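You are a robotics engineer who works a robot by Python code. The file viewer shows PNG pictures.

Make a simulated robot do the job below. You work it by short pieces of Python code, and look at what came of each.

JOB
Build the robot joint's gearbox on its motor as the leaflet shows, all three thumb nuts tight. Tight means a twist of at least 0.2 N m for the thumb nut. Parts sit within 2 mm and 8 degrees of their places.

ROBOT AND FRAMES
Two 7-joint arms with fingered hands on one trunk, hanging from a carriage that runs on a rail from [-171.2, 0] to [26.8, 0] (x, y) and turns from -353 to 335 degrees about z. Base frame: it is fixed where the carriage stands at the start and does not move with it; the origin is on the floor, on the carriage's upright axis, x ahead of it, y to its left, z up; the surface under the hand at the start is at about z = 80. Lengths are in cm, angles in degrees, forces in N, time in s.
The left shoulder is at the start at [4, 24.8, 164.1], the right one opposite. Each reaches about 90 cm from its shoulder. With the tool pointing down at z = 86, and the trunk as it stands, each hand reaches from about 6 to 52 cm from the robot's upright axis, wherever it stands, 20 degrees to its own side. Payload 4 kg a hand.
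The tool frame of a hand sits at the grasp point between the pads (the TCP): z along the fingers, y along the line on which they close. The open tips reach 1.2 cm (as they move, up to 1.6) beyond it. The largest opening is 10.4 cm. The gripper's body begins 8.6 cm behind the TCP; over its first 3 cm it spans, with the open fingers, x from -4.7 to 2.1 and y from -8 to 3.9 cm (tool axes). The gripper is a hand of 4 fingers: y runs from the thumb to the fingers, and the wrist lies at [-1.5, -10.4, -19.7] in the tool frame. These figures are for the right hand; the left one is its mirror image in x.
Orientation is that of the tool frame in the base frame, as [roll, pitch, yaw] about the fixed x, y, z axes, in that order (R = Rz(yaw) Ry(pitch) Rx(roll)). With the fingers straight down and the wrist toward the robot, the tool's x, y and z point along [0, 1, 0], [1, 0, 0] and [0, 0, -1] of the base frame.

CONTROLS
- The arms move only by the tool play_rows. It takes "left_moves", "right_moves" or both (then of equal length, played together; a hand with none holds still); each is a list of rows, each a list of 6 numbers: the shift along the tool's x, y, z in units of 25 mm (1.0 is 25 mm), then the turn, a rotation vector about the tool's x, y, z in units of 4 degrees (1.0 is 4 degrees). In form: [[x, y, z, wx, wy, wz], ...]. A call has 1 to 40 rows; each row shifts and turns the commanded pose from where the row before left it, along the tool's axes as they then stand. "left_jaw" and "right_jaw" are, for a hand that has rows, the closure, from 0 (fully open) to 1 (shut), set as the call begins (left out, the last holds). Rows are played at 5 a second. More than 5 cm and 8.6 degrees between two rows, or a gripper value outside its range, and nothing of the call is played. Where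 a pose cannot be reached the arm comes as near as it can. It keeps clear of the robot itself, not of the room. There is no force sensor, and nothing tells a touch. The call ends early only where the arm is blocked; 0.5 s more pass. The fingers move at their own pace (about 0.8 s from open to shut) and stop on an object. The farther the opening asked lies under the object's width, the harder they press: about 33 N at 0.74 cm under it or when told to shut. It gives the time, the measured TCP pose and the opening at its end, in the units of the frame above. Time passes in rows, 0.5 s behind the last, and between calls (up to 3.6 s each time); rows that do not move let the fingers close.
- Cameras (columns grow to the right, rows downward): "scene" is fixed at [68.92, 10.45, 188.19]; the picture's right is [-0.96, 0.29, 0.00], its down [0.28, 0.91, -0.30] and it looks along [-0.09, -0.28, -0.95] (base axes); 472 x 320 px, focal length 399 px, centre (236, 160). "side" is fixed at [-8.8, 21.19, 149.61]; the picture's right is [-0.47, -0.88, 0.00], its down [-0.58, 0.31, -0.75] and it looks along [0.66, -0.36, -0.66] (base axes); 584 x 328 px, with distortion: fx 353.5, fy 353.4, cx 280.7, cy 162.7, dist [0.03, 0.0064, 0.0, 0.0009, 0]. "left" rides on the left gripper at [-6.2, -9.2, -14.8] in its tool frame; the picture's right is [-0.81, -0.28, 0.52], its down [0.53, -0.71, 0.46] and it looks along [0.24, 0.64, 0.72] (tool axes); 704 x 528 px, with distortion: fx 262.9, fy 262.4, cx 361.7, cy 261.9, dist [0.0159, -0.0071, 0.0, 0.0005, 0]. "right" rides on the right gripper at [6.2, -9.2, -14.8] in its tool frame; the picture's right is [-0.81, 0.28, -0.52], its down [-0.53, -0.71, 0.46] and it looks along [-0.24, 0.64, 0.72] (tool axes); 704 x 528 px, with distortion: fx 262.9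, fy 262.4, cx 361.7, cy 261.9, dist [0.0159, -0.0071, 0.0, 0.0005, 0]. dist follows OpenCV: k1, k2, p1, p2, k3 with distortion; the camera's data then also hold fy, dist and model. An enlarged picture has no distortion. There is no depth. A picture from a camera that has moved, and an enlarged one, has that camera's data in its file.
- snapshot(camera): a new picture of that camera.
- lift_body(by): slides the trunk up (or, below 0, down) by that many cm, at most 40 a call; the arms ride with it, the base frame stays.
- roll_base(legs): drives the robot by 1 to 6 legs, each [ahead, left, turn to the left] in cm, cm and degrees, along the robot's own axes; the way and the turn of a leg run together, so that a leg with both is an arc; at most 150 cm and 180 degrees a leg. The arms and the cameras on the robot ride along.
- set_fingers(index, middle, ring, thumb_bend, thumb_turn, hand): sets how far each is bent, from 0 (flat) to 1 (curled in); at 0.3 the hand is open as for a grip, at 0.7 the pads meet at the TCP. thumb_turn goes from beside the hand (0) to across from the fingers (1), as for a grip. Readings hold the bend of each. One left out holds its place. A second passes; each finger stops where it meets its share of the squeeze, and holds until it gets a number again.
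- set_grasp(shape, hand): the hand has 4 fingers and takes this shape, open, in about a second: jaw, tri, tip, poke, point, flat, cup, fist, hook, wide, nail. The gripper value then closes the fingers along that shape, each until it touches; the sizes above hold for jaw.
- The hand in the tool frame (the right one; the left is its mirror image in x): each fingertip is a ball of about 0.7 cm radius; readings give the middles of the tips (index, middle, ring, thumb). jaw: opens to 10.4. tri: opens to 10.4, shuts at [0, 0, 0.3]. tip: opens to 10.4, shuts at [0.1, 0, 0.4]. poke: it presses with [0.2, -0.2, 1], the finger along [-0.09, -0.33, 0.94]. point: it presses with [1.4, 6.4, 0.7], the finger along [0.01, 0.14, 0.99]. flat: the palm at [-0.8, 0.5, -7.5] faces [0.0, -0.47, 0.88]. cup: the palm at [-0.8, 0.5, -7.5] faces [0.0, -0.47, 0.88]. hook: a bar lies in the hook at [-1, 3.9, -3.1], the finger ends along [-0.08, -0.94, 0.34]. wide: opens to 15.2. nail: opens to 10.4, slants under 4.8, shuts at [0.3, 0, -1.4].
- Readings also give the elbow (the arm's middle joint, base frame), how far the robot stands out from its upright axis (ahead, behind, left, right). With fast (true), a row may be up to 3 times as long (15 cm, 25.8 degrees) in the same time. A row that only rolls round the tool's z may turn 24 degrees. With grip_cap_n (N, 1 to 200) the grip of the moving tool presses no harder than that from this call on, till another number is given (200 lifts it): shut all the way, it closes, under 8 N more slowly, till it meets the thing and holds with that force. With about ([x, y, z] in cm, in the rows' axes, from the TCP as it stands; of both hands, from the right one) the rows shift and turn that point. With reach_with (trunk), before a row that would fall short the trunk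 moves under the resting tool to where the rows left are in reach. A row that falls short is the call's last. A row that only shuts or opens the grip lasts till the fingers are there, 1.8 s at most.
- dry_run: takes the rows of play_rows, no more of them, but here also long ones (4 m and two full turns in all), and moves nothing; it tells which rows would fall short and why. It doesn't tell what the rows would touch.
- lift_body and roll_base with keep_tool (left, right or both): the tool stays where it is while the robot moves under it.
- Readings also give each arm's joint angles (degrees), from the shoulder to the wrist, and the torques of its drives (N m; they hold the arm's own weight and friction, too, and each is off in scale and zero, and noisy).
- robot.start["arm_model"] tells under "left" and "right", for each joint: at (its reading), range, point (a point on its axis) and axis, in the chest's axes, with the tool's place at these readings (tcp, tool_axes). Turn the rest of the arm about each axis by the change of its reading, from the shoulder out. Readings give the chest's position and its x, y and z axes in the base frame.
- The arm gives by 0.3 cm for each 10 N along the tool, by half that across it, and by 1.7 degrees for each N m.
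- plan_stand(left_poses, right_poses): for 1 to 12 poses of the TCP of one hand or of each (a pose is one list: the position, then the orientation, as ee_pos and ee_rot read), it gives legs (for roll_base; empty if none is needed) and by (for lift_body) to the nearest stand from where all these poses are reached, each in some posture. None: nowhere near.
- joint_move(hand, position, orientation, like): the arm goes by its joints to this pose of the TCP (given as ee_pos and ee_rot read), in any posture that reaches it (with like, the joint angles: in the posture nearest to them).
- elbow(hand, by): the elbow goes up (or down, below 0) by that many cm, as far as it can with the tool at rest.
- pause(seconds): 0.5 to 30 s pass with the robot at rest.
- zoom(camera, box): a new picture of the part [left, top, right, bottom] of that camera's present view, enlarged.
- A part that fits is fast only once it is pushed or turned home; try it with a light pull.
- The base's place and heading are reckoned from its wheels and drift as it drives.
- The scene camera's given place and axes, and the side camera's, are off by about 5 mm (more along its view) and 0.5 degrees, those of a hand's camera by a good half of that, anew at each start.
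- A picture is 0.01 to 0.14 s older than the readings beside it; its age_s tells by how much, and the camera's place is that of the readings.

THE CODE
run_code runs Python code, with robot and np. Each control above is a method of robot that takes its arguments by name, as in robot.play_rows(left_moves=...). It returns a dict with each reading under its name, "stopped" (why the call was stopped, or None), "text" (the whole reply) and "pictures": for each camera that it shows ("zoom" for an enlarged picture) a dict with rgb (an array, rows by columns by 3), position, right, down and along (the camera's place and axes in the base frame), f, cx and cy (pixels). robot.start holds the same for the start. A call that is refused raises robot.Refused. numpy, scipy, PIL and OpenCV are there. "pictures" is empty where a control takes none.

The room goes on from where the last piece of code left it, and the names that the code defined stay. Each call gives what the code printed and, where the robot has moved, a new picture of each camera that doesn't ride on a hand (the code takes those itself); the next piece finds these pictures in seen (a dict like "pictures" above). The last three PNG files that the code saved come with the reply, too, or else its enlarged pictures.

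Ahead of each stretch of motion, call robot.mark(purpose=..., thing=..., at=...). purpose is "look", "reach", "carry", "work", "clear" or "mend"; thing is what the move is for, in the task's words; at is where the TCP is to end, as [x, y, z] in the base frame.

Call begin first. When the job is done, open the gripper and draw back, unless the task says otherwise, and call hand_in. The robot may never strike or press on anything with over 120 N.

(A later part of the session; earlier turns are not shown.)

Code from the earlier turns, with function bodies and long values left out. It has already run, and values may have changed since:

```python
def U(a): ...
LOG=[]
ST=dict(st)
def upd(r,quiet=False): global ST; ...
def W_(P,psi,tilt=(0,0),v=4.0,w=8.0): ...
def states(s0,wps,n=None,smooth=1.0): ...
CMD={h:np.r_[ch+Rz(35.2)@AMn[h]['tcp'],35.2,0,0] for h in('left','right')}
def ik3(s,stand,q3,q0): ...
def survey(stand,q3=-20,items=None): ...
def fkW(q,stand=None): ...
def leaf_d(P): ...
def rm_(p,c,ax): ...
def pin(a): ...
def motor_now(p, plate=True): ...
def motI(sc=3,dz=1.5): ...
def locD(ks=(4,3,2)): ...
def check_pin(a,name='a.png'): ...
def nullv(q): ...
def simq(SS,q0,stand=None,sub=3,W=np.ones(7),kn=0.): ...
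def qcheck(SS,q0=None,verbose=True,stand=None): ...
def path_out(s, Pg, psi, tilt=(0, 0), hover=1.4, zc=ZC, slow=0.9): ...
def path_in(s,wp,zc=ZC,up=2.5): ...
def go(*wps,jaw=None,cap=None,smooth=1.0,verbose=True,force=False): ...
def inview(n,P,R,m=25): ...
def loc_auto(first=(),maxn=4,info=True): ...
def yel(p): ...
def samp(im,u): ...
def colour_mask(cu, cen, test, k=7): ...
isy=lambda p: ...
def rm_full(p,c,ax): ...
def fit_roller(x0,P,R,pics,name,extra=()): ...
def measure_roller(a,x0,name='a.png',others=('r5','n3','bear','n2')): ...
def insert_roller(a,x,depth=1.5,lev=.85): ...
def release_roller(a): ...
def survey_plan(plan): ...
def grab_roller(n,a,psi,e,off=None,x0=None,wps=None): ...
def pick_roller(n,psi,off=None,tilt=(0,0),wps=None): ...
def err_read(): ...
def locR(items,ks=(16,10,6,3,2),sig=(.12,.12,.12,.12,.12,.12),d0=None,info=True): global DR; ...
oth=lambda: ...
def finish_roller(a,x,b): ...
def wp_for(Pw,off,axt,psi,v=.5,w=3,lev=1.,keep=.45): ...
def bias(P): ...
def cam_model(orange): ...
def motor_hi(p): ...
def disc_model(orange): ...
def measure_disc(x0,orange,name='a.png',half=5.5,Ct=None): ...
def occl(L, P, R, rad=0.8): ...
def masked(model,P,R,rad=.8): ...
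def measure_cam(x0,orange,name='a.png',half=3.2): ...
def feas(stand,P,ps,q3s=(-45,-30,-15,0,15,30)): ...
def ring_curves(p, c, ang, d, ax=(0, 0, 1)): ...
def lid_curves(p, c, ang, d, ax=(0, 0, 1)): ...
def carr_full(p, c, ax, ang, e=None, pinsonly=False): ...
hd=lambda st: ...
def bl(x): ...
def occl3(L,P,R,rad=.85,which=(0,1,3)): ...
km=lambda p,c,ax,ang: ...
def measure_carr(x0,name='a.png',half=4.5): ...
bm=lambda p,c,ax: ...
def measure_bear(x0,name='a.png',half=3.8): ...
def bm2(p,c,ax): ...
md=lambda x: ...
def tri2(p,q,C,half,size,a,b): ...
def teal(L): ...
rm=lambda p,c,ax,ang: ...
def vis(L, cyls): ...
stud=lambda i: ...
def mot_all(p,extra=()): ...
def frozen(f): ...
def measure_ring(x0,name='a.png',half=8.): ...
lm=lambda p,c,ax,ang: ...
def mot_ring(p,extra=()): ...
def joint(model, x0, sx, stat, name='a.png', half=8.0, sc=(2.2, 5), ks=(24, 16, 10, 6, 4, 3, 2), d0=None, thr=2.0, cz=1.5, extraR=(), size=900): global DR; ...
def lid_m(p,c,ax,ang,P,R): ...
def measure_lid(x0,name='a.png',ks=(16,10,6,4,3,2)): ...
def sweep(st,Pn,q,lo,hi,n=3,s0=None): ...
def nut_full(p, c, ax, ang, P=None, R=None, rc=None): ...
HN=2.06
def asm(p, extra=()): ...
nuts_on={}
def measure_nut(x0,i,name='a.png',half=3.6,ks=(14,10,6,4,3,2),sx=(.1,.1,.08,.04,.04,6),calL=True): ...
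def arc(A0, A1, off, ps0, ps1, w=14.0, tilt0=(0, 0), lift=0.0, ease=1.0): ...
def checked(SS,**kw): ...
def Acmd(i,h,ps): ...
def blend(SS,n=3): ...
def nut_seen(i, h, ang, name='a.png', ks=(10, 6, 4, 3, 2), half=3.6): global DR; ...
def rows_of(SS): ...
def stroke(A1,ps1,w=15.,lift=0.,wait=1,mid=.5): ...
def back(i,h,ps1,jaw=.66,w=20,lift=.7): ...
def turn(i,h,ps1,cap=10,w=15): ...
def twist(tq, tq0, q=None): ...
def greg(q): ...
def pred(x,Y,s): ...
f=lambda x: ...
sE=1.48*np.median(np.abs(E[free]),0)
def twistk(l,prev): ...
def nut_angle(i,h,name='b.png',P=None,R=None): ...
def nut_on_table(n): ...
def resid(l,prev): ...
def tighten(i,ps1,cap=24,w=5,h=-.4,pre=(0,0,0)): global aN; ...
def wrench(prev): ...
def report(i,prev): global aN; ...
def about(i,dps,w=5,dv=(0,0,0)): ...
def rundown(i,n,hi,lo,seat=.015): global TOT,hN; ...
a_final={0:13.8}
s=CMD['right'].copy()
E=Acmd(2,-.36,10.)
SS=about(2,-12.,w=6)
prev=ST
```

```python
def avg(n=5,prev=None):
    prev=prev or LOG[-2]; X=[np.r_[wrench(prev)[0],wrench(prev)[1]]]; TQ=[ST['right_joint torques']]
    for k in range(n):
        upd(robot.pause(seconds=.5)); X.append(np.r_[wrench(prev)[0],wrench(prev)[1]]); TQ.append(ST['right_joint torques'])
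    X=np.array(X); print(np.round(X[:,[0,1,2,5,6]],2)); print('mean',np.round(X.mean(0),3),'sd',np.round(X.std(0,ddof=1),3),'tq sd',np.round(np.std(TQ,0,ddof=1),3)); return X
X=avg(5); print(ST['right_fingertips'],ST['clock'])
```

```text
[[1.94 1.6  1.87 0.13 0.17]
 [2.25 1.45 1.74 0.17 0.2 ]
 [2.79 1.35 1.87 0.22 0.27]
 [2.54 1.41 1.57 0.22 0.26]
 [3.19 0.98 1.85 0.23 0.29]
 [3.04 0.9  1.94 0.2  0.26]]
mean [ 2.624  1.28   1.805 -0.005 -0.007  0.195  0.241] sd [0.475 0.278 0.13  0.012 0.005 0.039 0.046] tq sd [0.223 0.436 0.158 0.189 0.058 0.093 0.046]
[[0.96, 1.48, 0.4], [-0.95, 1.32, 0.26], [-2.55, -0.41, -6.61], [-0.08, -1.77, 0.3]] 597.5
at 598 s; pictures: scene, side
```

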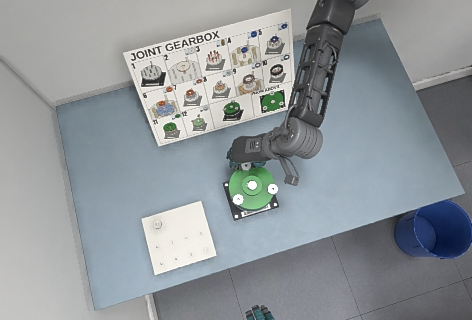

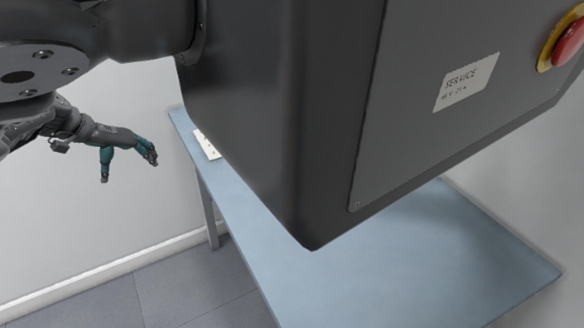

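```python
rows=[]
for k in range(150,len(LOG)):
    l=LOG[k]
    if l['right_shape']!='tri': continue
    e,J=resid(l,LOG[k-1]); pr=np.array([20,20,20,.05,.05,1.]); A=np.r_[J/sE[:,None],np.diag(1/pr)]; x=np.linalg.lstsq(A,np.r_[e/sE,np.zeros(6)],rcond=None)[0]
    rows.append(np.r_[k,l['clock'],(l['right_ee_rot'][2]-90+95)%360-95,l['right_gripper_width'],x[:3],x[5],e,l['right_ee_pos']])
rows=np.array(rows)
op=rows[rows[:,3]>2.6]; print('open',len(op),'Mz',op[:,7].mean().round(3),op[:,7].std().round(3),'e',op[:,8:15].mean(0).round(3),op[:,8:15].std(0).round(3))
for nm,m in(('psi>100',op[:,2]>100),('psi<100',op[:,2]<100)): print(nm,m.sum(),op[m,7].mean().round(3),op[m,8:15].mean(0).round(3),op[m,4:7].mean(0).round(2))
for r_ in rows[rows[:,3]<2.6]: print(int(r_[0]),r_[1],int(r_[2]),r_[3],np.round(r_[4:8],2),'e7',round(r_[14],2),np.round(r_[15:],1))
```

```text
open 45 Mz 0.015 0.038 e [-0.1   -0.115  0.081  0.019 -0.002  0.023  0.019] [0.417 0.365 0.302 0.373 0.063 0.1   0.038]
psi>100 20 0.018 [-0.15  -0.1    0.221 -0.004 -0.004 -0.004  0.018] [-0.03 -0.04 -0.08]
psi<100 25 0.012 [-0.06  -0.126 -0.03   0.037 -0.     0.045  0.019] [0.16 0.22 0.13]
159 289.4 10 1.77 [-0.03 -0.12  0.39  0.04] e7 0.01 [55.7  2.  82.1]
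160 290.7 10 1.63 [-0.29 -1.26 -1.48 -0.04] e7 -0.05 [55.6  1.9 84.3]
161 293.1 15 1.64 [-0.07  0.52  1.23 -0.01] e7 -0.03 [54.1 -7.8 94.4]
162 294.0 15 1.73 [-0.22  0.11 -0.16  0.02] e7 0.03 [53.7 -7.6 94.3]
163 294.9 15 1.73 [-0.16  0.12  0.28 -0.02] e7 -0.04 [53.9 -7.6 94.2]
164 295.9 15 1.74 [ 0.68  0.81  1.1  -0.03] e7 -0.01 [53.8 -7.6 93.7]
165 297.2 15 1.62 [0.23 1.07 3.1  0.01] e7 0.0 [54.  -7.7 93.2]
166 299.1 -29 1.63 [-0.46 -0.37  1.86 -0.05] e7 -0.08 [54.1 -7.6 93.2]
168 308.1 -29 1.59 [ 1.21 -1.76  0.56 -0.  ] e7 -0.0 [53.8 -8.3 93.1]
170 317.6 -30 1.68 [-3.74 -2.68 -1.68  0.06] e7 -0.11 [53.8 -7.8 93.1]
172 326.9 -29 1.8 [-0.25 -1.16  0.86 -0.02] e7 -0.04 [54.1 -7.8 93.2]
174 335.9 -29 1.7 [ 1.8  -0.47  1.06 -0.03] e7 0.01 [53.9 -8.  93.1]
176 345.0 -30 1.69 [ 1.89 -0.82  2.5  -0.04] e7 -0.01 [53.9 -7.9 93. ]
178 354.1 -29 1.82 [-2.11 -2.06 -0.53  0.02] e7 -0.09 [53.9 -7.9 93. ]
180 363.1 -29 1.69 [-0.08 -1.68  0.75  0.21] e7 0.12 [53.9 -8.  93.1]
182 369.4 35 1.29 [ 1.14  2.08 -1.1   0.12] e7 0.16 [53.5 -8.  92.8]
183 370.9 8 1.26 [-0.55  1.12 -2.49  0.17] e7 0.14 [53.6 -7.8 92.8]
184 372.1 -3 1.11 [ 2.28 -1.17 -1.59  0.17] e7 0.19 [53.7 -7.8 92.7]
185 373.1 -15 1.12 [ 1.14 -3.58 -3.4   0.35] e7 0.3 [53.7 -7.8 92.7]
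186 374.2 -22 0.89 [  2.   -16.17  -7.22   0.01] e7 -0.05 [54.4 -8.3 92.8]
187 376.4 -22 0.0 [-0.74 -0.55 -0.65  0.04] e7 0.01 [53.8 -8.  94.6]
190 380.2 30 1.87 [-0.3  -0.53  0.54 -0.05] e7 -0.07 [53.8 -7.8 92.6]
191 381.5 12 1.57 [-3.33  2.07 -1.42  0.19] e7 0.07 [53.6 -7.7 92.5]
192 383.2 0 1.48 [ 1.91  1.8  -1.19  0.25] e7 0.3 [53.7 -8.  92.6]
196 390.2 15 1.8 [ 0.14  0.21  0.51 -0.04] e7 -0.02 [ 41.  -10.6  82.1]
197 393.0 15 1.66 [0.52 1.69 1.99 0.08] e7 0.08 [ 58.3 -15.7  94.7]
198 394.0 15 1.65 [0.31 0.91 1.56 0.01] e7 0.03 [ 58.4 -15.6  94.2]
199 395.5 15 1.63 [ 1.52 -0.42  2.23  0.08] e7 0.1 [ 58.4 -15.6  93.2]
200 397.2 -44 1.69 [-2.24 -1.53  1.5   0.09] e7 -0.04 [ 58.3 -15.6  93.3]
202 406.9 -44 1.8 [-3.76 -1.22  1.13  0.01] e7 -0.16 [ 58.2 -15.6  93.2]
204 417.0 -44 1.73 [-0.82 -1.39  1.53  0.01] e7 -0.07 [ 58.2 -15.7  93.2]
206 426.8 -44 1.76 [ 2.56 -0.27  1.45  0.04] e7 0.1 [ 58.3 -15.8  93.2]
208 436.6 -44 2.05 [ 2.01 -1.39  1.09  0.02] e7 0.05 [ 58.2 -15.8  93.1]
210 446.6 -44 1.9 [-0.73 -1.26  1.23  0.03] e7 -0.01 [ 58.2 -15.5  93.1]
212 456.3 -45 1.86 [2.25 1.33 3.3  0.  ] e7 0.06 [ 58.2 -15.7  92.8]
214 461.6 -10 1.6 [-3.27  0.01  0.9   0.14] e7 -0.01 [ 58.2 -15.5  92.5]
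215 462.9 -32 1.62 [-4.78  0.51  0.16  0.16] e7 -0.06 [ 58.3 -15.5  92.4]
216 464.3 -56 1.59 [-4.82  0.9   0.71  0.17] e7 -0.03 [ 58.4 -15.4  92.6]
218 470.1 8 1.41 [-4.46 -0.46 -2.68  0.19] e7 0.01 [ 58.1 -15.4  92.4]
219 471.2 -4 1.49 [-5.48 -2.64 -3.64  0.23] e7 -0.01 [ 58.3 -15.3  92.3]
221 475.8 12 1.64 [-2.36  1.28  0.78  0.18] e7 0.08 [ 58.2 -15.7  92.4]
222 476.8 1 1.63 [-3.48  1.51 -0.25  0.25] e7 0.09 [ 58.2 -15.6  92.4]
223 477.9 -9 1.71 [-3.97  1.13 -0.84  0.24] e7 0.06 [ 58.2 -15.6  92.4]
224 479.2 -29 1.53 [2.65 2.37 1.31 0.16] e7 0.23 [ 58.1 -16.   92.4]
226 483.6 -12 1.37 [ 1.89 -0.98 -0.54 -0.03] e7 0.05 [ 58.3 -15.7  92.3]
227 484.9 -27 1.19 [ 7.05  2.04  0.62 -0.08] e7 0.21 [ 58.1 -15.9  92.3]
234 496.0 -6 1.89 [ 0.11 -0.48 -0.48  0.02] e7 0.02 [ 79.2 -18.3  82. ]
235 499.1 14 1.83 [ 0.2   0.69  0.69 -0.07] e7 -0.05 [62.9 -7.8 94.6]
236 499.8 14 1.84 [ 0.1   0.24  0.5  -0.08] e7 -0.07 [62.8 -8.  94.2]
237 501.0 14 1.84 [-0.18  0.97  1.84  0.03] e7 0.03 [62.6 -7.8 93.2]
238 503.4 -70 1.74 [-4.53  0.64  1.48  0.05] e7 -0.14 [62.9 -7.8 93.3]
240 512.7 -70 1.58 [-4.45  1.64 -1.65  0.06] e7 -0.08 [62.8 -7.8 92.7]
242 522.0 -69 1.52 [ 0.64 -0.34  2.25  0.11] e7 0.08 [62.8 -8.  93. ]
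244 531.7 -69 2.0 [-1.75  0.4   0.59  0.03] e7 -0.04 [62.8 -7.8 92.9]
246 541.2 -70 1.97 [-4.28  0.95  1.14 -0.01] e7 -0.19 [62.8 -8.  92.9]
248 550.7 -69 1.88 [-1.73 -0.42  2.87  0.06] e7 -0.05 [62.7 -8.  92.9]
250 560.1 -69 1.75 [-1.39 -0.4   2.51  0.07] e7 -0.02 [62.8 -7.8 92.8]
252 576.5 90 1.85 [-1.18  0.21 -0.91 -0.01] e7 -0.06 [62.7 -8.  92.5]
253 578.0 55 1.75 [-4.02  0.72  0.83  0.06] e7 -0.07 [62.7 -7.9 92.4]
254 578.9 35 1.74 [-4.6   2.68  0.82  0.2 ] e7 0.01 [62.7 -7.9 92.4]
255 579.7 20 1.8 [-4.85  3.3   0.75  0.21] e7 0.03 [62.6 -7.9 92.4]
256 580.6 5 1.72 [-3.42  2.28 -0.6   0.21] e7 0.09 [62.6 -7.8 92.4]
257 581.4 -9 1.72 [-2.58  3.29  0.63  0.25] e7 0.15 [62.7 -7.8 92.4]
258 582.1 -24 1.82 [2.8  2.4  0.71 0.25] e7 0.33 [62.7 -8.1 92.5]
259 582.9 -39 1.77 [3.63 3.49 2.23 0.24] e7 0.33 [62.6 -8.2 92.5]
261 586.7 -47 1.76 [-4.69 -0.91 -1.39  0.24] e7 0.01 [63.  -7.9 92.4]
262 587.5 -59 1.71 [-3.91 -0.23 -1.02  0.2 ] e7 0.01 [63.  -7.9 92.4]
264 594.1 -13 1.74 [-3.64  0.6  -1.36  0.18] e7 0.03 [ 58.3 -15.5  92.5]
265 595.0 -25 1.73 [1.94 1.6  1.87 0.13] e7 0.17 [ 58.2 -15.9  92.5]
266 595.5 -25 1.71 [2.25 1.36 1.62 0.16] e7 0.2 [ 58.2 -15.9  92.5]
267 596.0 -25 1.71 [2.79 1.26 1.76 0.22] e7 0.27 [ 58.2 -15.9  92.5]
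268 596.5 -25 1.68 [2.54 1.32 1.46 0.22] e7 0.26 [ 58.2 -15.9  92.5]
269 597.0 -25 1.68 [3.18 0.88 1.72 0.23] e7 0.29 [ 58.2 -15.9  92.5]
270 597.5 -25 1.68 [3.04 0.81 1.83 0.2 ] e7 0.26 [ 58.2 -15.9  92.5]
at 598 s; pictures: none, as the robot has not moved
```

```python
SS=about(2,-20.,w=7,dv=.25*U(-36+90)); SS=np.r_[SS[:1],SS]; robot.mark(purpose='work',thing='thumb nut',at=[float(v) for v in SS[-1][:3]])
prev=ST; checked(SS,cap=21); report(2,prev)
```

```text
t 598.8 cmd [ 58.35 -15.65  92.43 -46.     0.     0.  ] err [-0.24 -0.13 -0.07  0.7  -0.28  0.43] w 1.43 tips [0.93, 1.4, 0.36] [-0.46, -1.42, 0.24] q [13.0, 29.2, -50.7, 99.1, -7.7, -92.6, 101.0] elb [28.53, -36.88, 118.02] chest z 146.18
psi -46.0 DR [-0.17 -0.19  0.04 -0.28  0.55  0.86] nut over the lid 0.017 xy [ 0.03 -0.01] turn 13.2 rel hand 28.4 in tool [ 0.15  0.03 -0.44] score 32
corner at 13.3 coherence 0.38
nut turned (mod 30) 3.6 tool wrench [ 6.95  0.79  1.49 -0.04 -0.01  0.3 ] about the nut 0.3 e7 0.48 [[0.93, 1.4, 0.36], [-1.1, 1.19, 0.36], [-2.55, -0.41, -6.61], [-0.46, -1.42, 0.24]] [0.64, 0.67, 1.0, 0.62, 1.0]
at 599 s; pictures: scene, side, a.png, b.png
```

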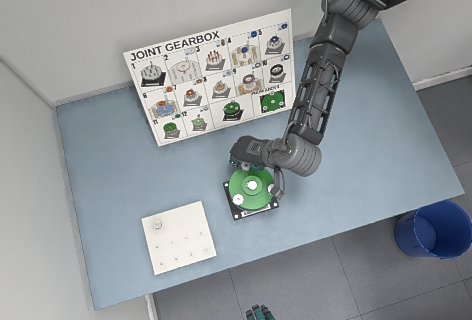

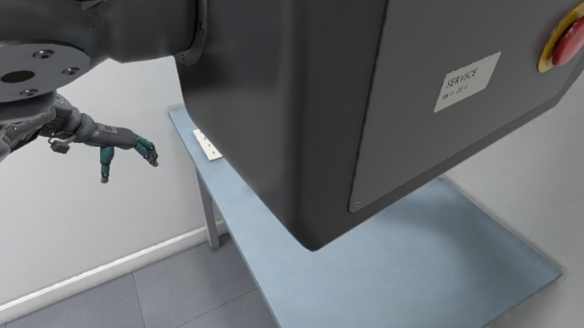

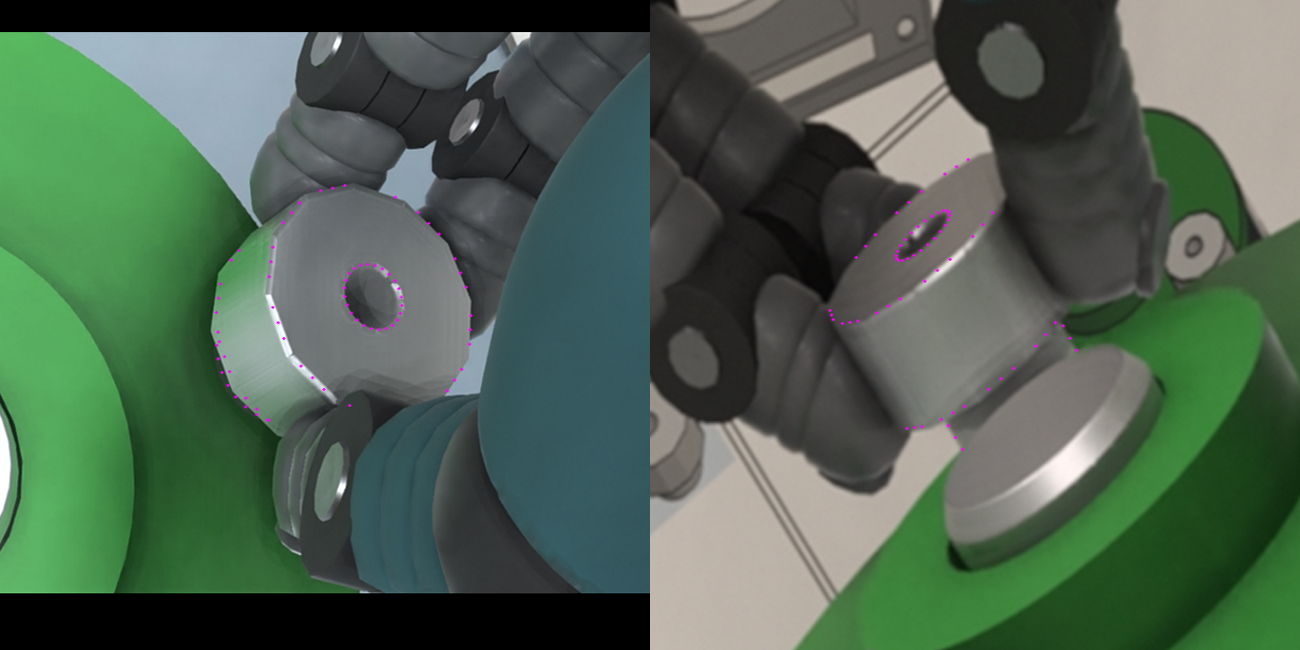

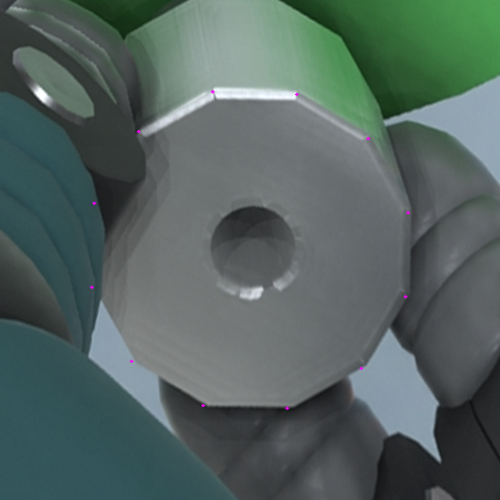

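```python
SS=about(2,-14.,w=7,dv=.15*U(-53+90)); robot.mark(purpose='work',thing='thumb nut',at=[float(v) for v in SS[-1][:3]])
prev=ST; checked(SS); report(2,prev); X=avg(3,prev)
```

```text
t 599.7 cmd [ 58.5  -15.59  92.43 -60.     0.     0.  ] err [-0.32 -0.15 -0.06  0.9  -0.55  0.72] w 1.42 tips [0.93, 1.4, 0.36] [-0.5, -1.51, 0.24] q [13.5, 23.2, -47.4, 94.5, -9.3, -100.3, 108.0] elb [29.13, -33.9, 117.02] chest z 146.19
psi -60.0 DR [-0.3  -0.2   0.01 -0.6   0.8   1.25] nut over the lid 0.012 xy [ 0.02 -0.01] turn 0.6 rel hand 29.4 in tool [ 0.11  0.03 -0.46] score 32
corner at 3.0 coherence 0.24
nut turned (mod 30) 10.2 tool wrench [ 9.01 -0.22  2.26  0.01 -0.    0.42] about the nut 0.43 e7 0.62 [[0.93, 1.4, 0.36], [-1.1, 1.19, 0.36], [-2.55, -0.41, -6.61], [-0.5, -1.51, 0.24]] [0.64, 0.66, 1.0, 0.62, 1.0]
[[ 9.01 -0.22  2.26  0.42  0.62]
 [ 8.7   0.3   2.31  0.36  0.58]
 [ 8.68  0.21  2.39  0.36  0.57]
 [ 8.88  0.4   2.42  0.33  0.55]]
mean [ 8.818  0.172  2.343 -0.005 -0.005  0.367  0.579] sd [0.158 0.273 0.074 0.009 0.004 0.039 0.029] tq sd [0.295 0.311 0.175 0.159 0.045 0.045 0.029]
at 601 s; pictures: scene, side, a.png, b.png
```

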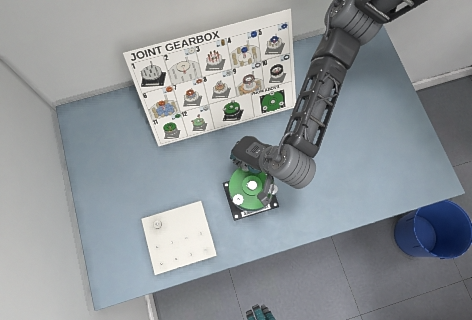

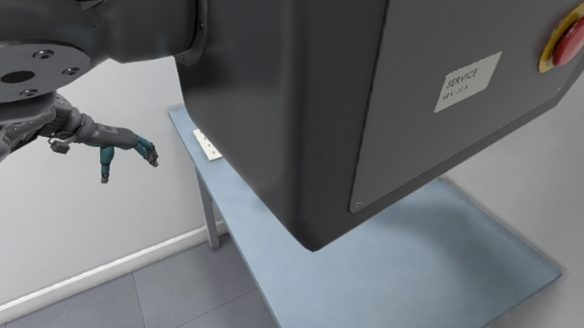

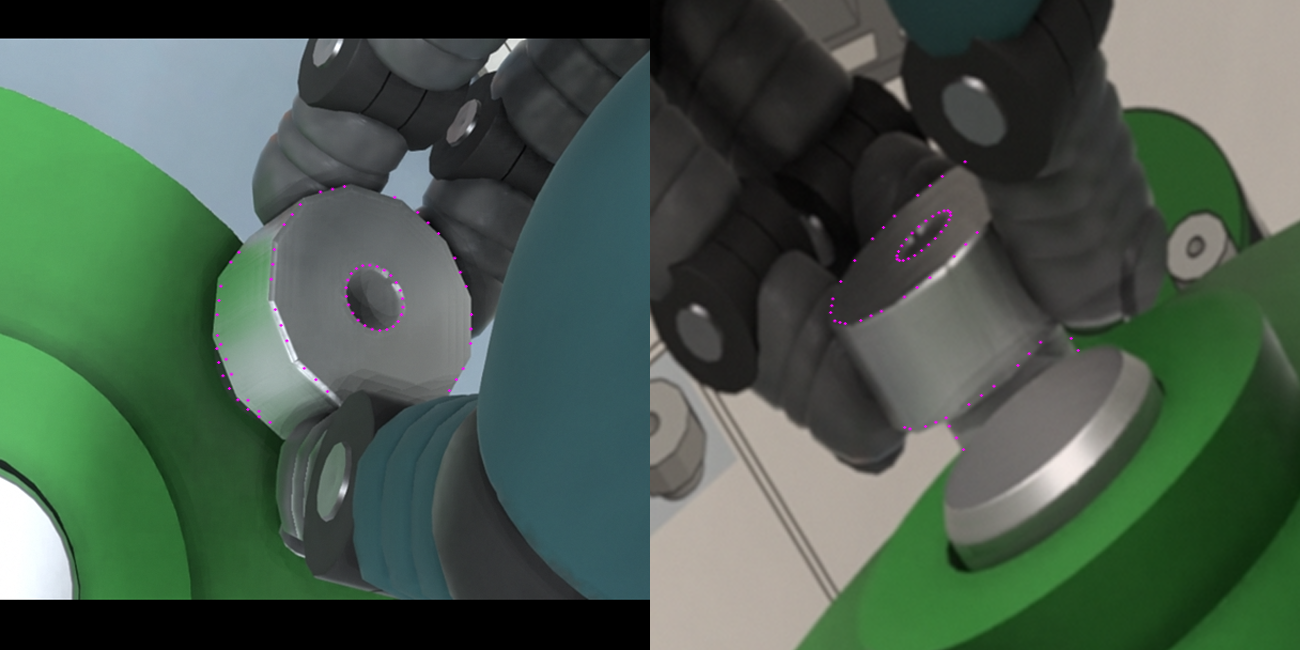

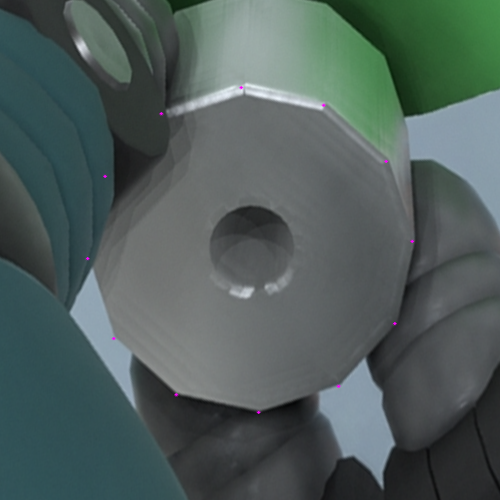

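```python
a_final[2]=2.0
DRpsi={-70:np.array([.1,.1,.05]),-8:np.array([.10,.14,.05])}
s=CMD['right'].copy(); E=Acmd(0,-.33,-8.)
s1=s+np.r_[-.4*U(30)+[0,0,.05],6,0,0]; s2=s1+np.r_[0,0,.3,5,0,0]
SS=states(s2,[W_(s2[:3]+[0,0,2.0],s2[3]+6,v=1.2),W_(E+[0,0,2.3],-8.,v=2.2,w=7),W_(E,-8.,v=1.0)],smooth=.5); SS=np.r_[[s,s1],SS]; print(np.round(SS[:,:4],1))
robot.mark(purpose='reach',thing='thumb nut',at=[float(v) for v in E])
checked(SS,jaw=.67,cap=15)
nut_seen(0,0.015,None); aN=nut_angle(0,0.01)
```

```text
[[ 58.5 -15.6  92.4 -60. ]
 [ 58.2 -15.8  92.5 -54. ]
 [ 58.2 -15.8  92.8 -49. ]
 [ 58.2 -15.8  93.4 -47.2]
 [ 58.2 -15.7  94.5 -43.4]
 [ 58.9 -14.5  94.8 -37.2]
 [ 59.8 -13.   94.8 -30.3]
 [ 60.7 -11.5  94.8 -23.3]
 [ 61.6 -10.   94.8 -16.3]
 [ 62.4  -8.5  94.8  -9.7]
 [ 62.7  -8.2  94.   -8. ]
 [ 62.7  -8.2  93.   -8. ]
 [ 62.7  -8.2  92.5  -8. ]]
t 603.9 cmd [62.67 -8.15 92.51 -8.    0.    0.  ] err [0.02 0.28 0.12 0.4  0.01 0.1 ] w 3.42 tips [0.94, 2.45, 0.43] [-0.01, -2.54, 0.28] q [22.3, 29.9, -59.3, 94.8, -1.4, -69.9, 75.6] elb [32.88, -36.77, 119.72] chest z 146.26
psi -8.0 DR [ 0.04  0.27  0.02 -0.5   0.12  0.33] nut over the lid 0.023 xy [-0.04  0.03] turn 14.1 rel hand 21.8 in tool [-0.09  0.03 -0.38] score 43
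corner at 14.5 coherence 0.45
at 604 s; pictures: scene, side, a.png, b.png
```

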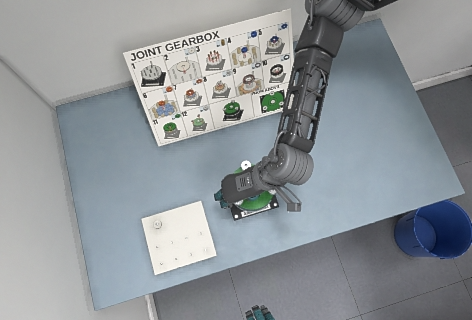

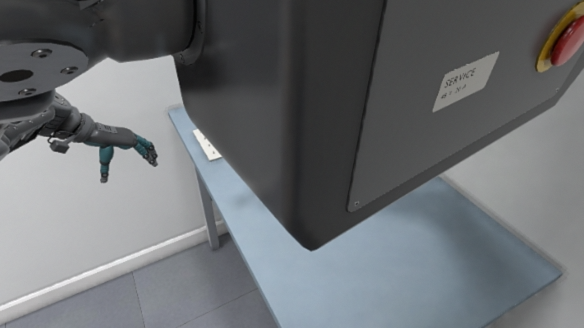

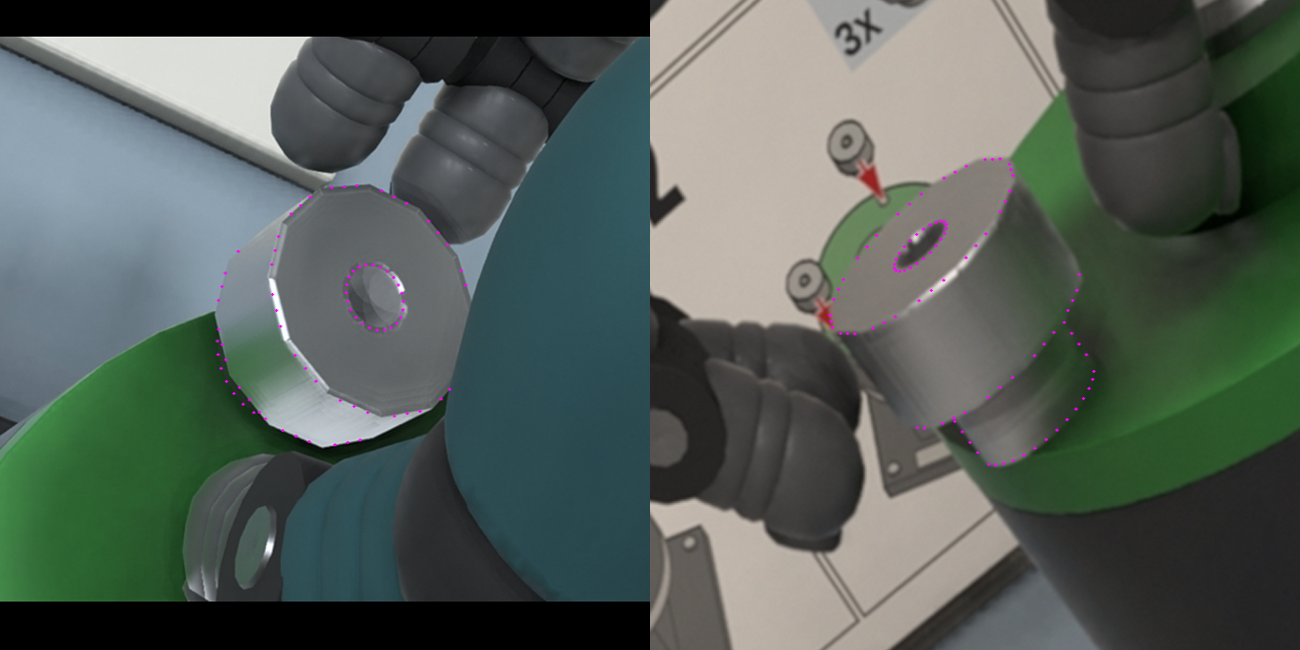

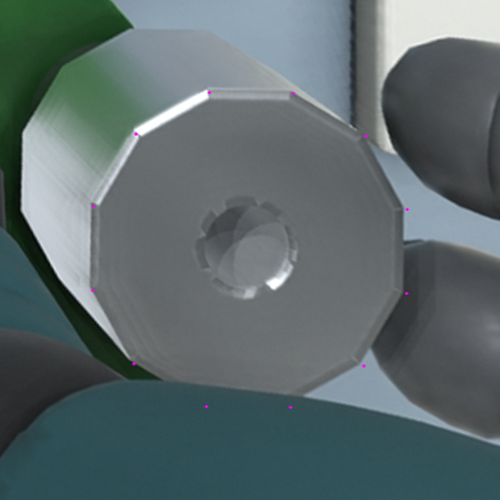

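```python
SS=about(0,-32.,w=6.5,dv=-.04*U(66)); SS=np.r_[SS[:1],SS]; robot.mark(purpose='work',thing='thumb nut',at=[float(v) for v in SS[-1][:3]])
prev=ST; checked(SS,jaw=1.0,cap=15); report(0,prev)
```

```text
t 606.4 cmd [ 62.65  -8.19  92.51 -40.     0.     0.  ] err [ 0.03  0.11 -0.01  0.6  -0.01  0.14] w 1.74 tips [0.88, 1.42, 0.38] [-0.47, -1.45, 0.24] q [20.9, 18.1, -53.5, 87.0, -9.4, -89.7, 95.9] elb [32.54, -30.23, 117.37] chest z 146.25
psi -40.0 DR [ 0.01  0.05 -0.08 -0.45  0.32  0.31] nut over the lid 0.013 xy [-0.02  0.02] turn 14.1 rel hand 23.8 in tool [ 0.16 -0.03 -0.48] score 34
corner at 12.6 coherence 0.47
nut turned (mod 30) 1.8 tool wrench [-1.63  0.57 -0.41 -0.02 -0.01  0.13] about the nut 0.13 e7 0.05 [[0.88, 1.42, 0.38], [-0.85, 1.53, 0.28], [-2.5, -0.5, -6.58], [-0.47, -1.45, 0.24]] [0.64, 0.65, 1.0, 0.63, 1.0]
at 606 s; pictures: scene, side, a.png, b.png
```

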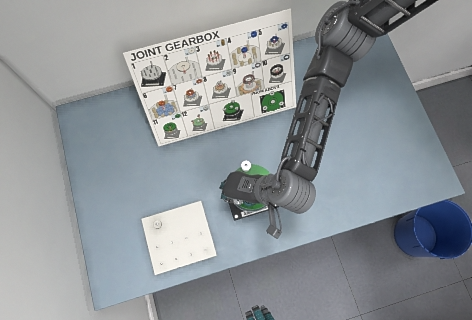

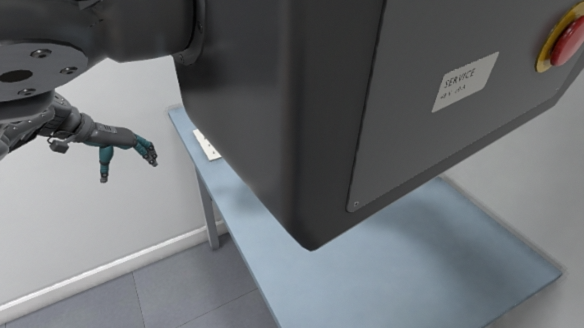

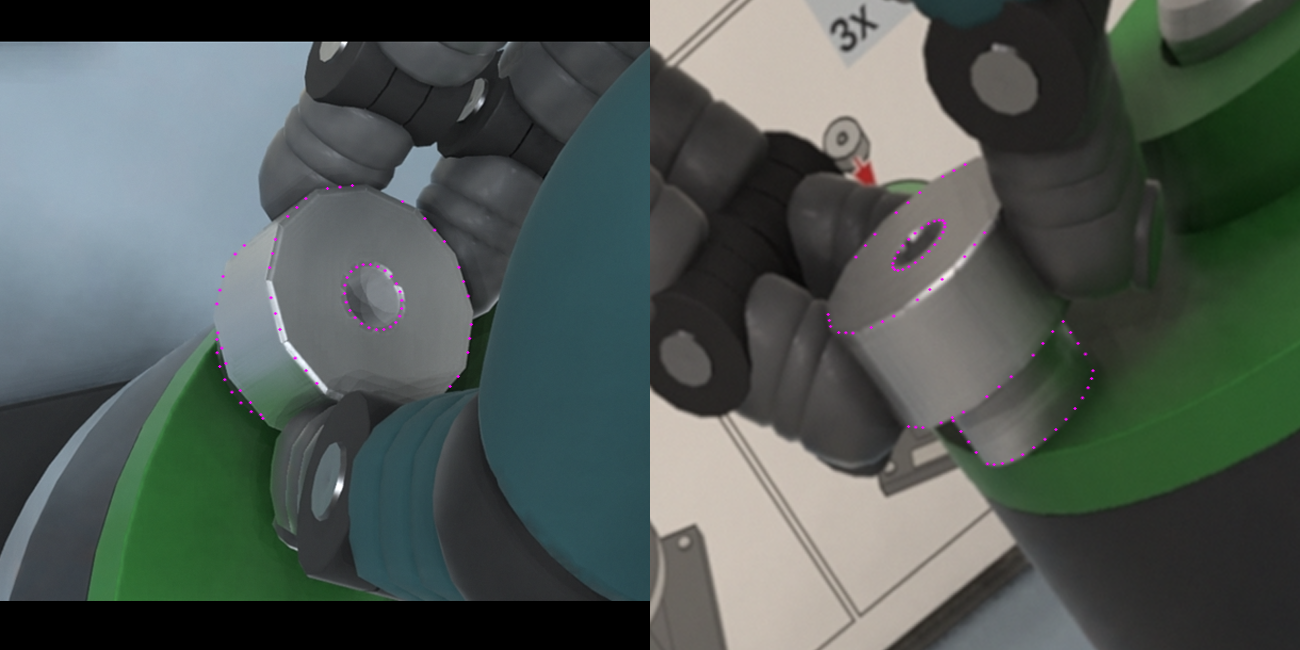

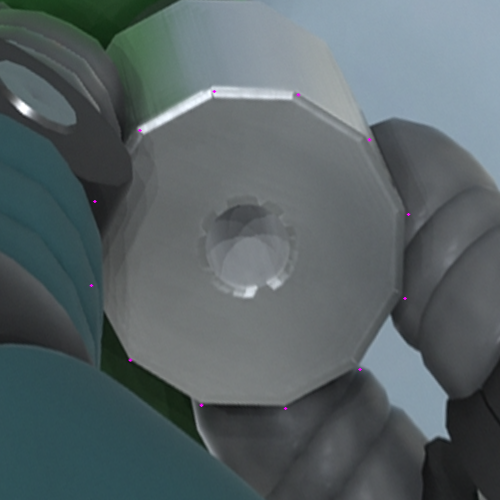

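```python
SS=about(0,-18.,w=6,dv=.38*U(-49+90)); SS=np.r_[SS[:1],SS]; robot.mark(purpose='work',thing='thumb nut',at=[float(v) for v in SS[-1][:3]])
prev=ST; checked(SS,cap=21); report(0,prev)
```

```text
t 607.6 cmd [ 62.92  -7.93  92.51 -58.     0.     0.  ] err [-0.28  0.    0.01  1.1  -0.38  0.59] w 1.45 tips [0.88, 1.42, 0.38] [-0.62, -1.41, 0.17] q [22.4, 10.9, -50.0, 79.4, -11.1, -98.7, 106.5] elb [32.96, -26.55, 117.36] chest z 146.19
psi -58.0 DR [-0.29 -0.17 -0.11 -0.71  0.77  1.  ] nut over the lid 0.029 xy [-0.02  0.02] turn 6.4 rel hand 3.4 in tool [ 0.15 -0.02 -0.53] score 32
corner at 7.3 coherence 0.37
nut turned (mod 30) 5.3 tool wrench [ 5.96  1.    1.48 -0.   -0.01  0.36] about the nut 0.36 e7 0.49 [[0.88, 1.42, 0.38], [-0.86, 1.33, 0.33], [-2.51, -0.34, -6.59], [-0.62, -1.41, 0.17]] [0.64, 0.66, 1.0, 0.63, 1.0]
at 608 s; pictures: scene, side, a.png, b.png
```

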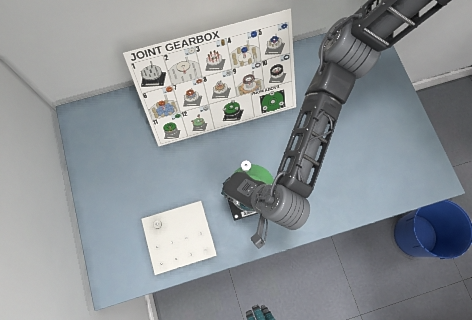

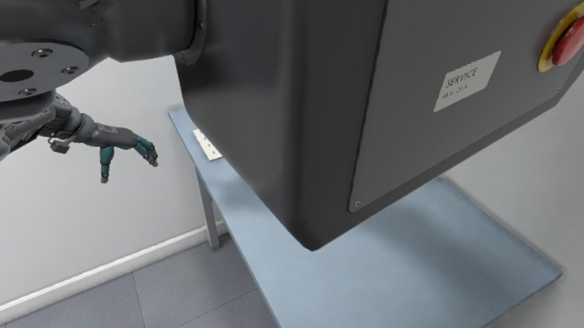

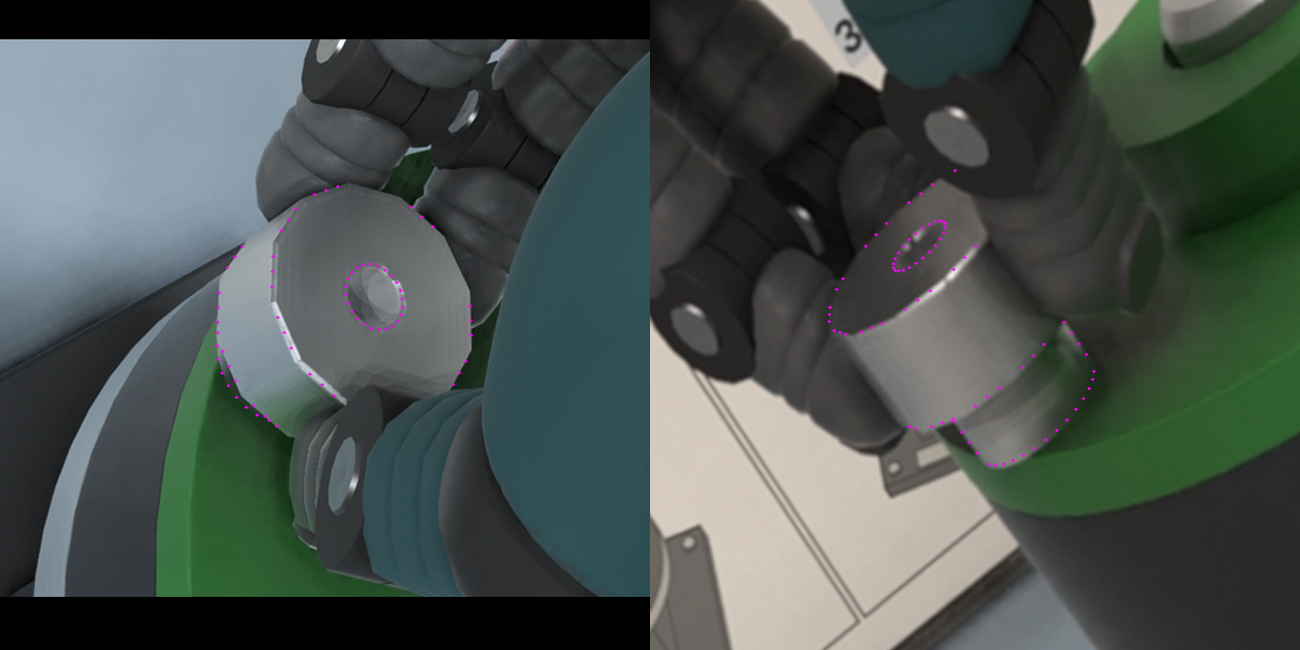

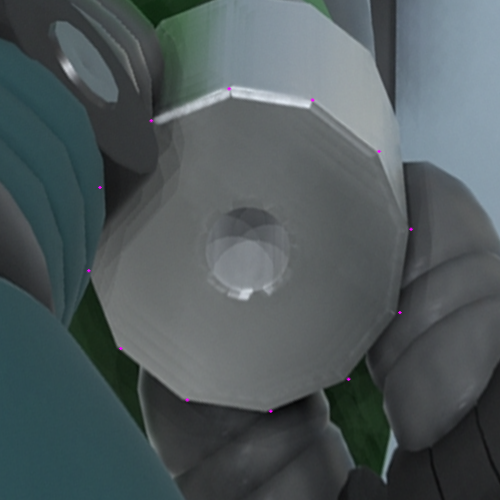

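```python
X=avg(2,prev)
```

```text
[[5.96 1.   1.48 0.36 0.49]
 [5.87 0.82 1.72 0.31 0.45]
 [6.86 0.97 1.86 0.27 0.45]]
mean [ 6.229  0.931  1.686  0.001 -0.002  0.312  0.462] sd [0.546 0.097 0.19  0.007 0.006 0.048 0.023] tq sd [0.272 0.131 0.096 0.246 0.029 0.164 0.023]
at 609 s; pictures: scene, side
```

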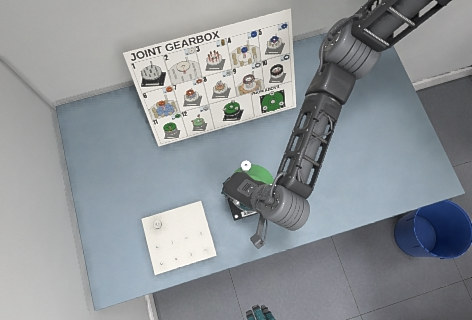

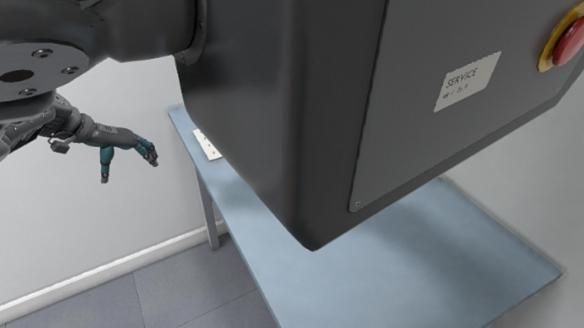

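```python
a_final[0]=7.3
DRpsi={20:np.array([-.05,.18,.08]),75:np.array([-.08,.15,.08])}
s=CMD['right'].copy(); E=Acmd(1,-.33,72.)
s1=s+np.r_[-.35*U(32)+[0,0,.05],6,0,0]; s2=s1+np.r_[0,0,.3,6,0,0]
SS=states(s2,[W_(s2[:3]+[0,0,2.0],s2[3]+14,v=1.1,w=8),W_(E+[0,0,2.3],64.,v=2.2,w=8),W_(E+[0,0,1.4],72.,v=1.0,w=8),W_(E,72.,v=1.0)],smooth=.5); SS=np.r_[[s,s1],SS]; print(np.round(SS[:,:4],1))
q,bad=qcheck(SS); assert not bad
S3=np.array([np.r_[E,p,0,0] for p in np.arange(72,15,-8.)]); qcheck(S3,q0=q)
robot.mark(purpose='reach',thing='thumb nut',at=[float(v) for v in E])
checked(SS,jaw=.67,cap=15)
nut_seen(1,0.015,None); aN=nut_angle(1,0.01)
```

```text
[[ 62.9  -7.9  92.5 -58. ]
 [ 62.6  -8.1  92.6 -52. ]
 [ 62.6  -8.1  92.9 -46. ]
 [ 62.6  -8.1  93.4 -42.5]
 [ 62.6  -8.1  94.4 -35.1]
 [ 62.2  -8.1  94.9 -27.6]
 [ 61.5  -8.1  94.8 -19.9]
 [ 60.8  -8.1  94.8 -12.3]
 [ 60.1  -8.1  94.8  -4.6]
 [ 59.4  -8.1  94.8   3. ]
 [ 58.8  -8.1  94.8  10.7]
 [ 58.1  -8.1  94.8  18.3]
 [ 57.4  -8.1  94.8  26. ]
 [ 56.7  -8.1  94.8  33.6]
 [ 56.   -8.1  94.8  41.3]
 [ 55.3  -8.2  94.8  48.9]
 [ 54.6  -8.2  94.8  56.6]
 [ 54.   -8.2  94.6  64.2]
 [ 53.9  -8.2  93.9  70.9]
 [ 53.9  -8.2  92.9  72. ]
 [ 53.9  -8.2  92.5  72. ]]
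ok  end [ 44  51 -89 101  61 -27 -13] j1min 20 j2 10 52 j4 79 108 |j5| 60 j6 -98 -26 |j7| 106 elbow y -46 step 13 rows 20
ok  end [ 13  41 -60 110  -1 -58  60] j1min 12 j2 41 51 j4 100 109 |j5| 60 j6 -57 -26 |j7| 60 elbow y -45 step 16 rows 7
t 613.0 cmd [53.91 -8.16 92.48 72.    0.    0.  ] err [0.1  0.19 0.04 0.3  0.06 0.19] w 3.4 tips [0.9, 2.41, 0.4] [-0.06, -2.61, 0.29] q [45.3, 50.3, -90.3, 100.2, 61.6, -26.3, -13.0] elb [37.53, -44.95, 129.72] chest z 146.05
psi 72.0 DR [ 0.04  0.21  0.02 -0.04 -0.24  0.35] nut over the lid 0.018 xy [0.01 0.01] turn 26.4 rel hand 14.1 in tool [ 0.09 -0.08 -0.4 ] score 39
corner at 26.8 coherence 0.56
at 613 s; pictures: scene, side, a.png, b.png
```

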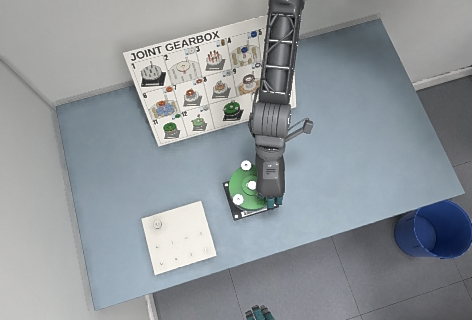

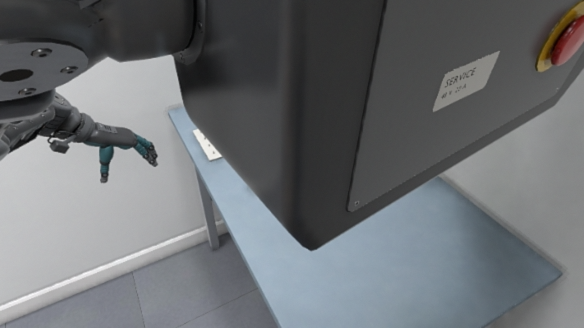

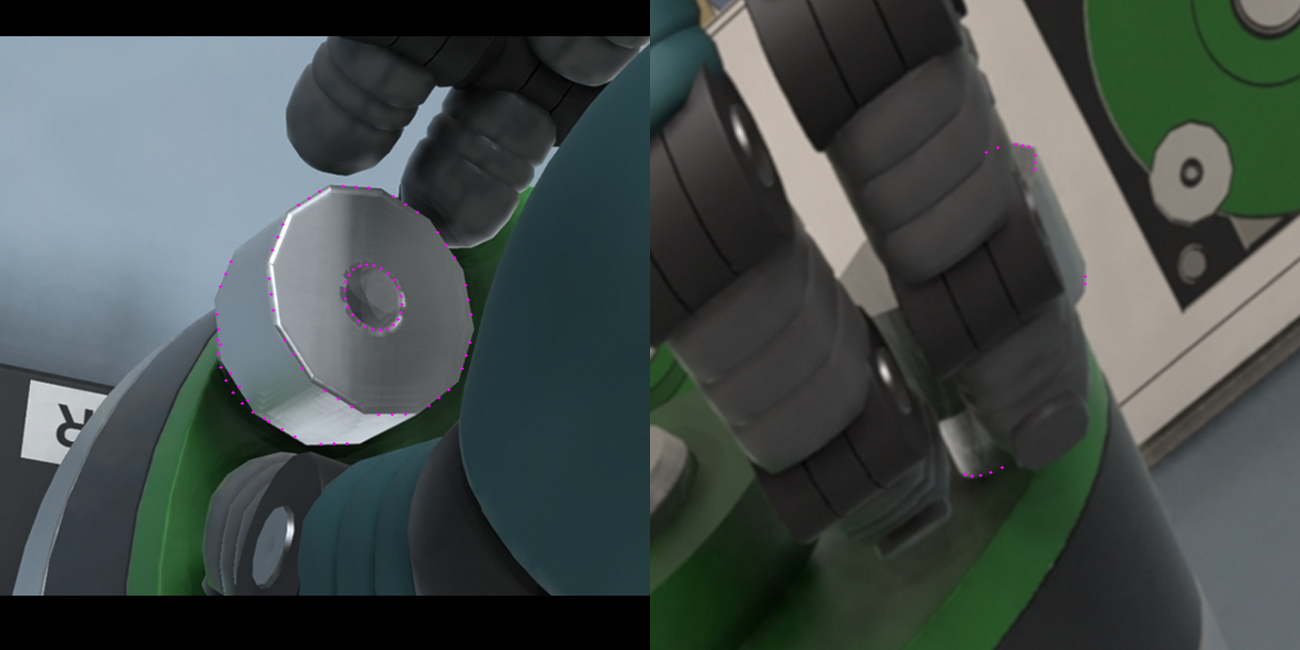

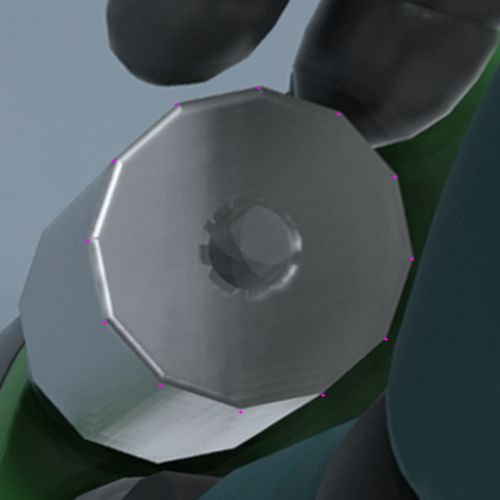

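```python
SS=about(1,-30.,w=6.5); SS=np.r_[SS[:1],SS]; robot.mark(purpose='work',thing='thumb nut',at=[float(v) for v in SS[-1][:3]])
prev=ST; checked(SS,jaw=1.0,cap=15); report(1,prev)
```

```text
t 615.6 cmd [53.91 -8.16 92.48 42.    0.    0.  ] err [ 0.04  0.13 -0.13  0.3  -0.05  0.36] w 1.55 tips [1.0, 1.41, 0.37] [-0.47, -1.64, 0.2] q [24.3, 48.4, -69.9, 106.9, 19.5, -39.9, 35.3] elb [31.85, -45.37, 125.06] chest z 146.04
psi 42.0 DR [ 0.15  0.09 -0.13 -0.27  0.    0.26] nut over the lid 0.02 xy [-0.01  0.  ] turn -4.0 rel hand 13.8 in tool [ 0.2  -0.13 -0.56] score 38
corner at 26.4 coherence 0.55
nut turned (mod 30) 0.4 tool wrench [ 1.49 -0.4  -2.45  0.01  0.03  0.11] about the nut 0.11 e7 0.15 [[1.0, 1.41, 0.37], [-0.9, 1.3, 0.37], [-2.56, -0.42, -6.56], [-0.47, -1.64, 0.2]] [0.64, 0.66, 1.0, 0.62, 1.0]
at 616 s; pictures: scene, side, a.png, b.png
```

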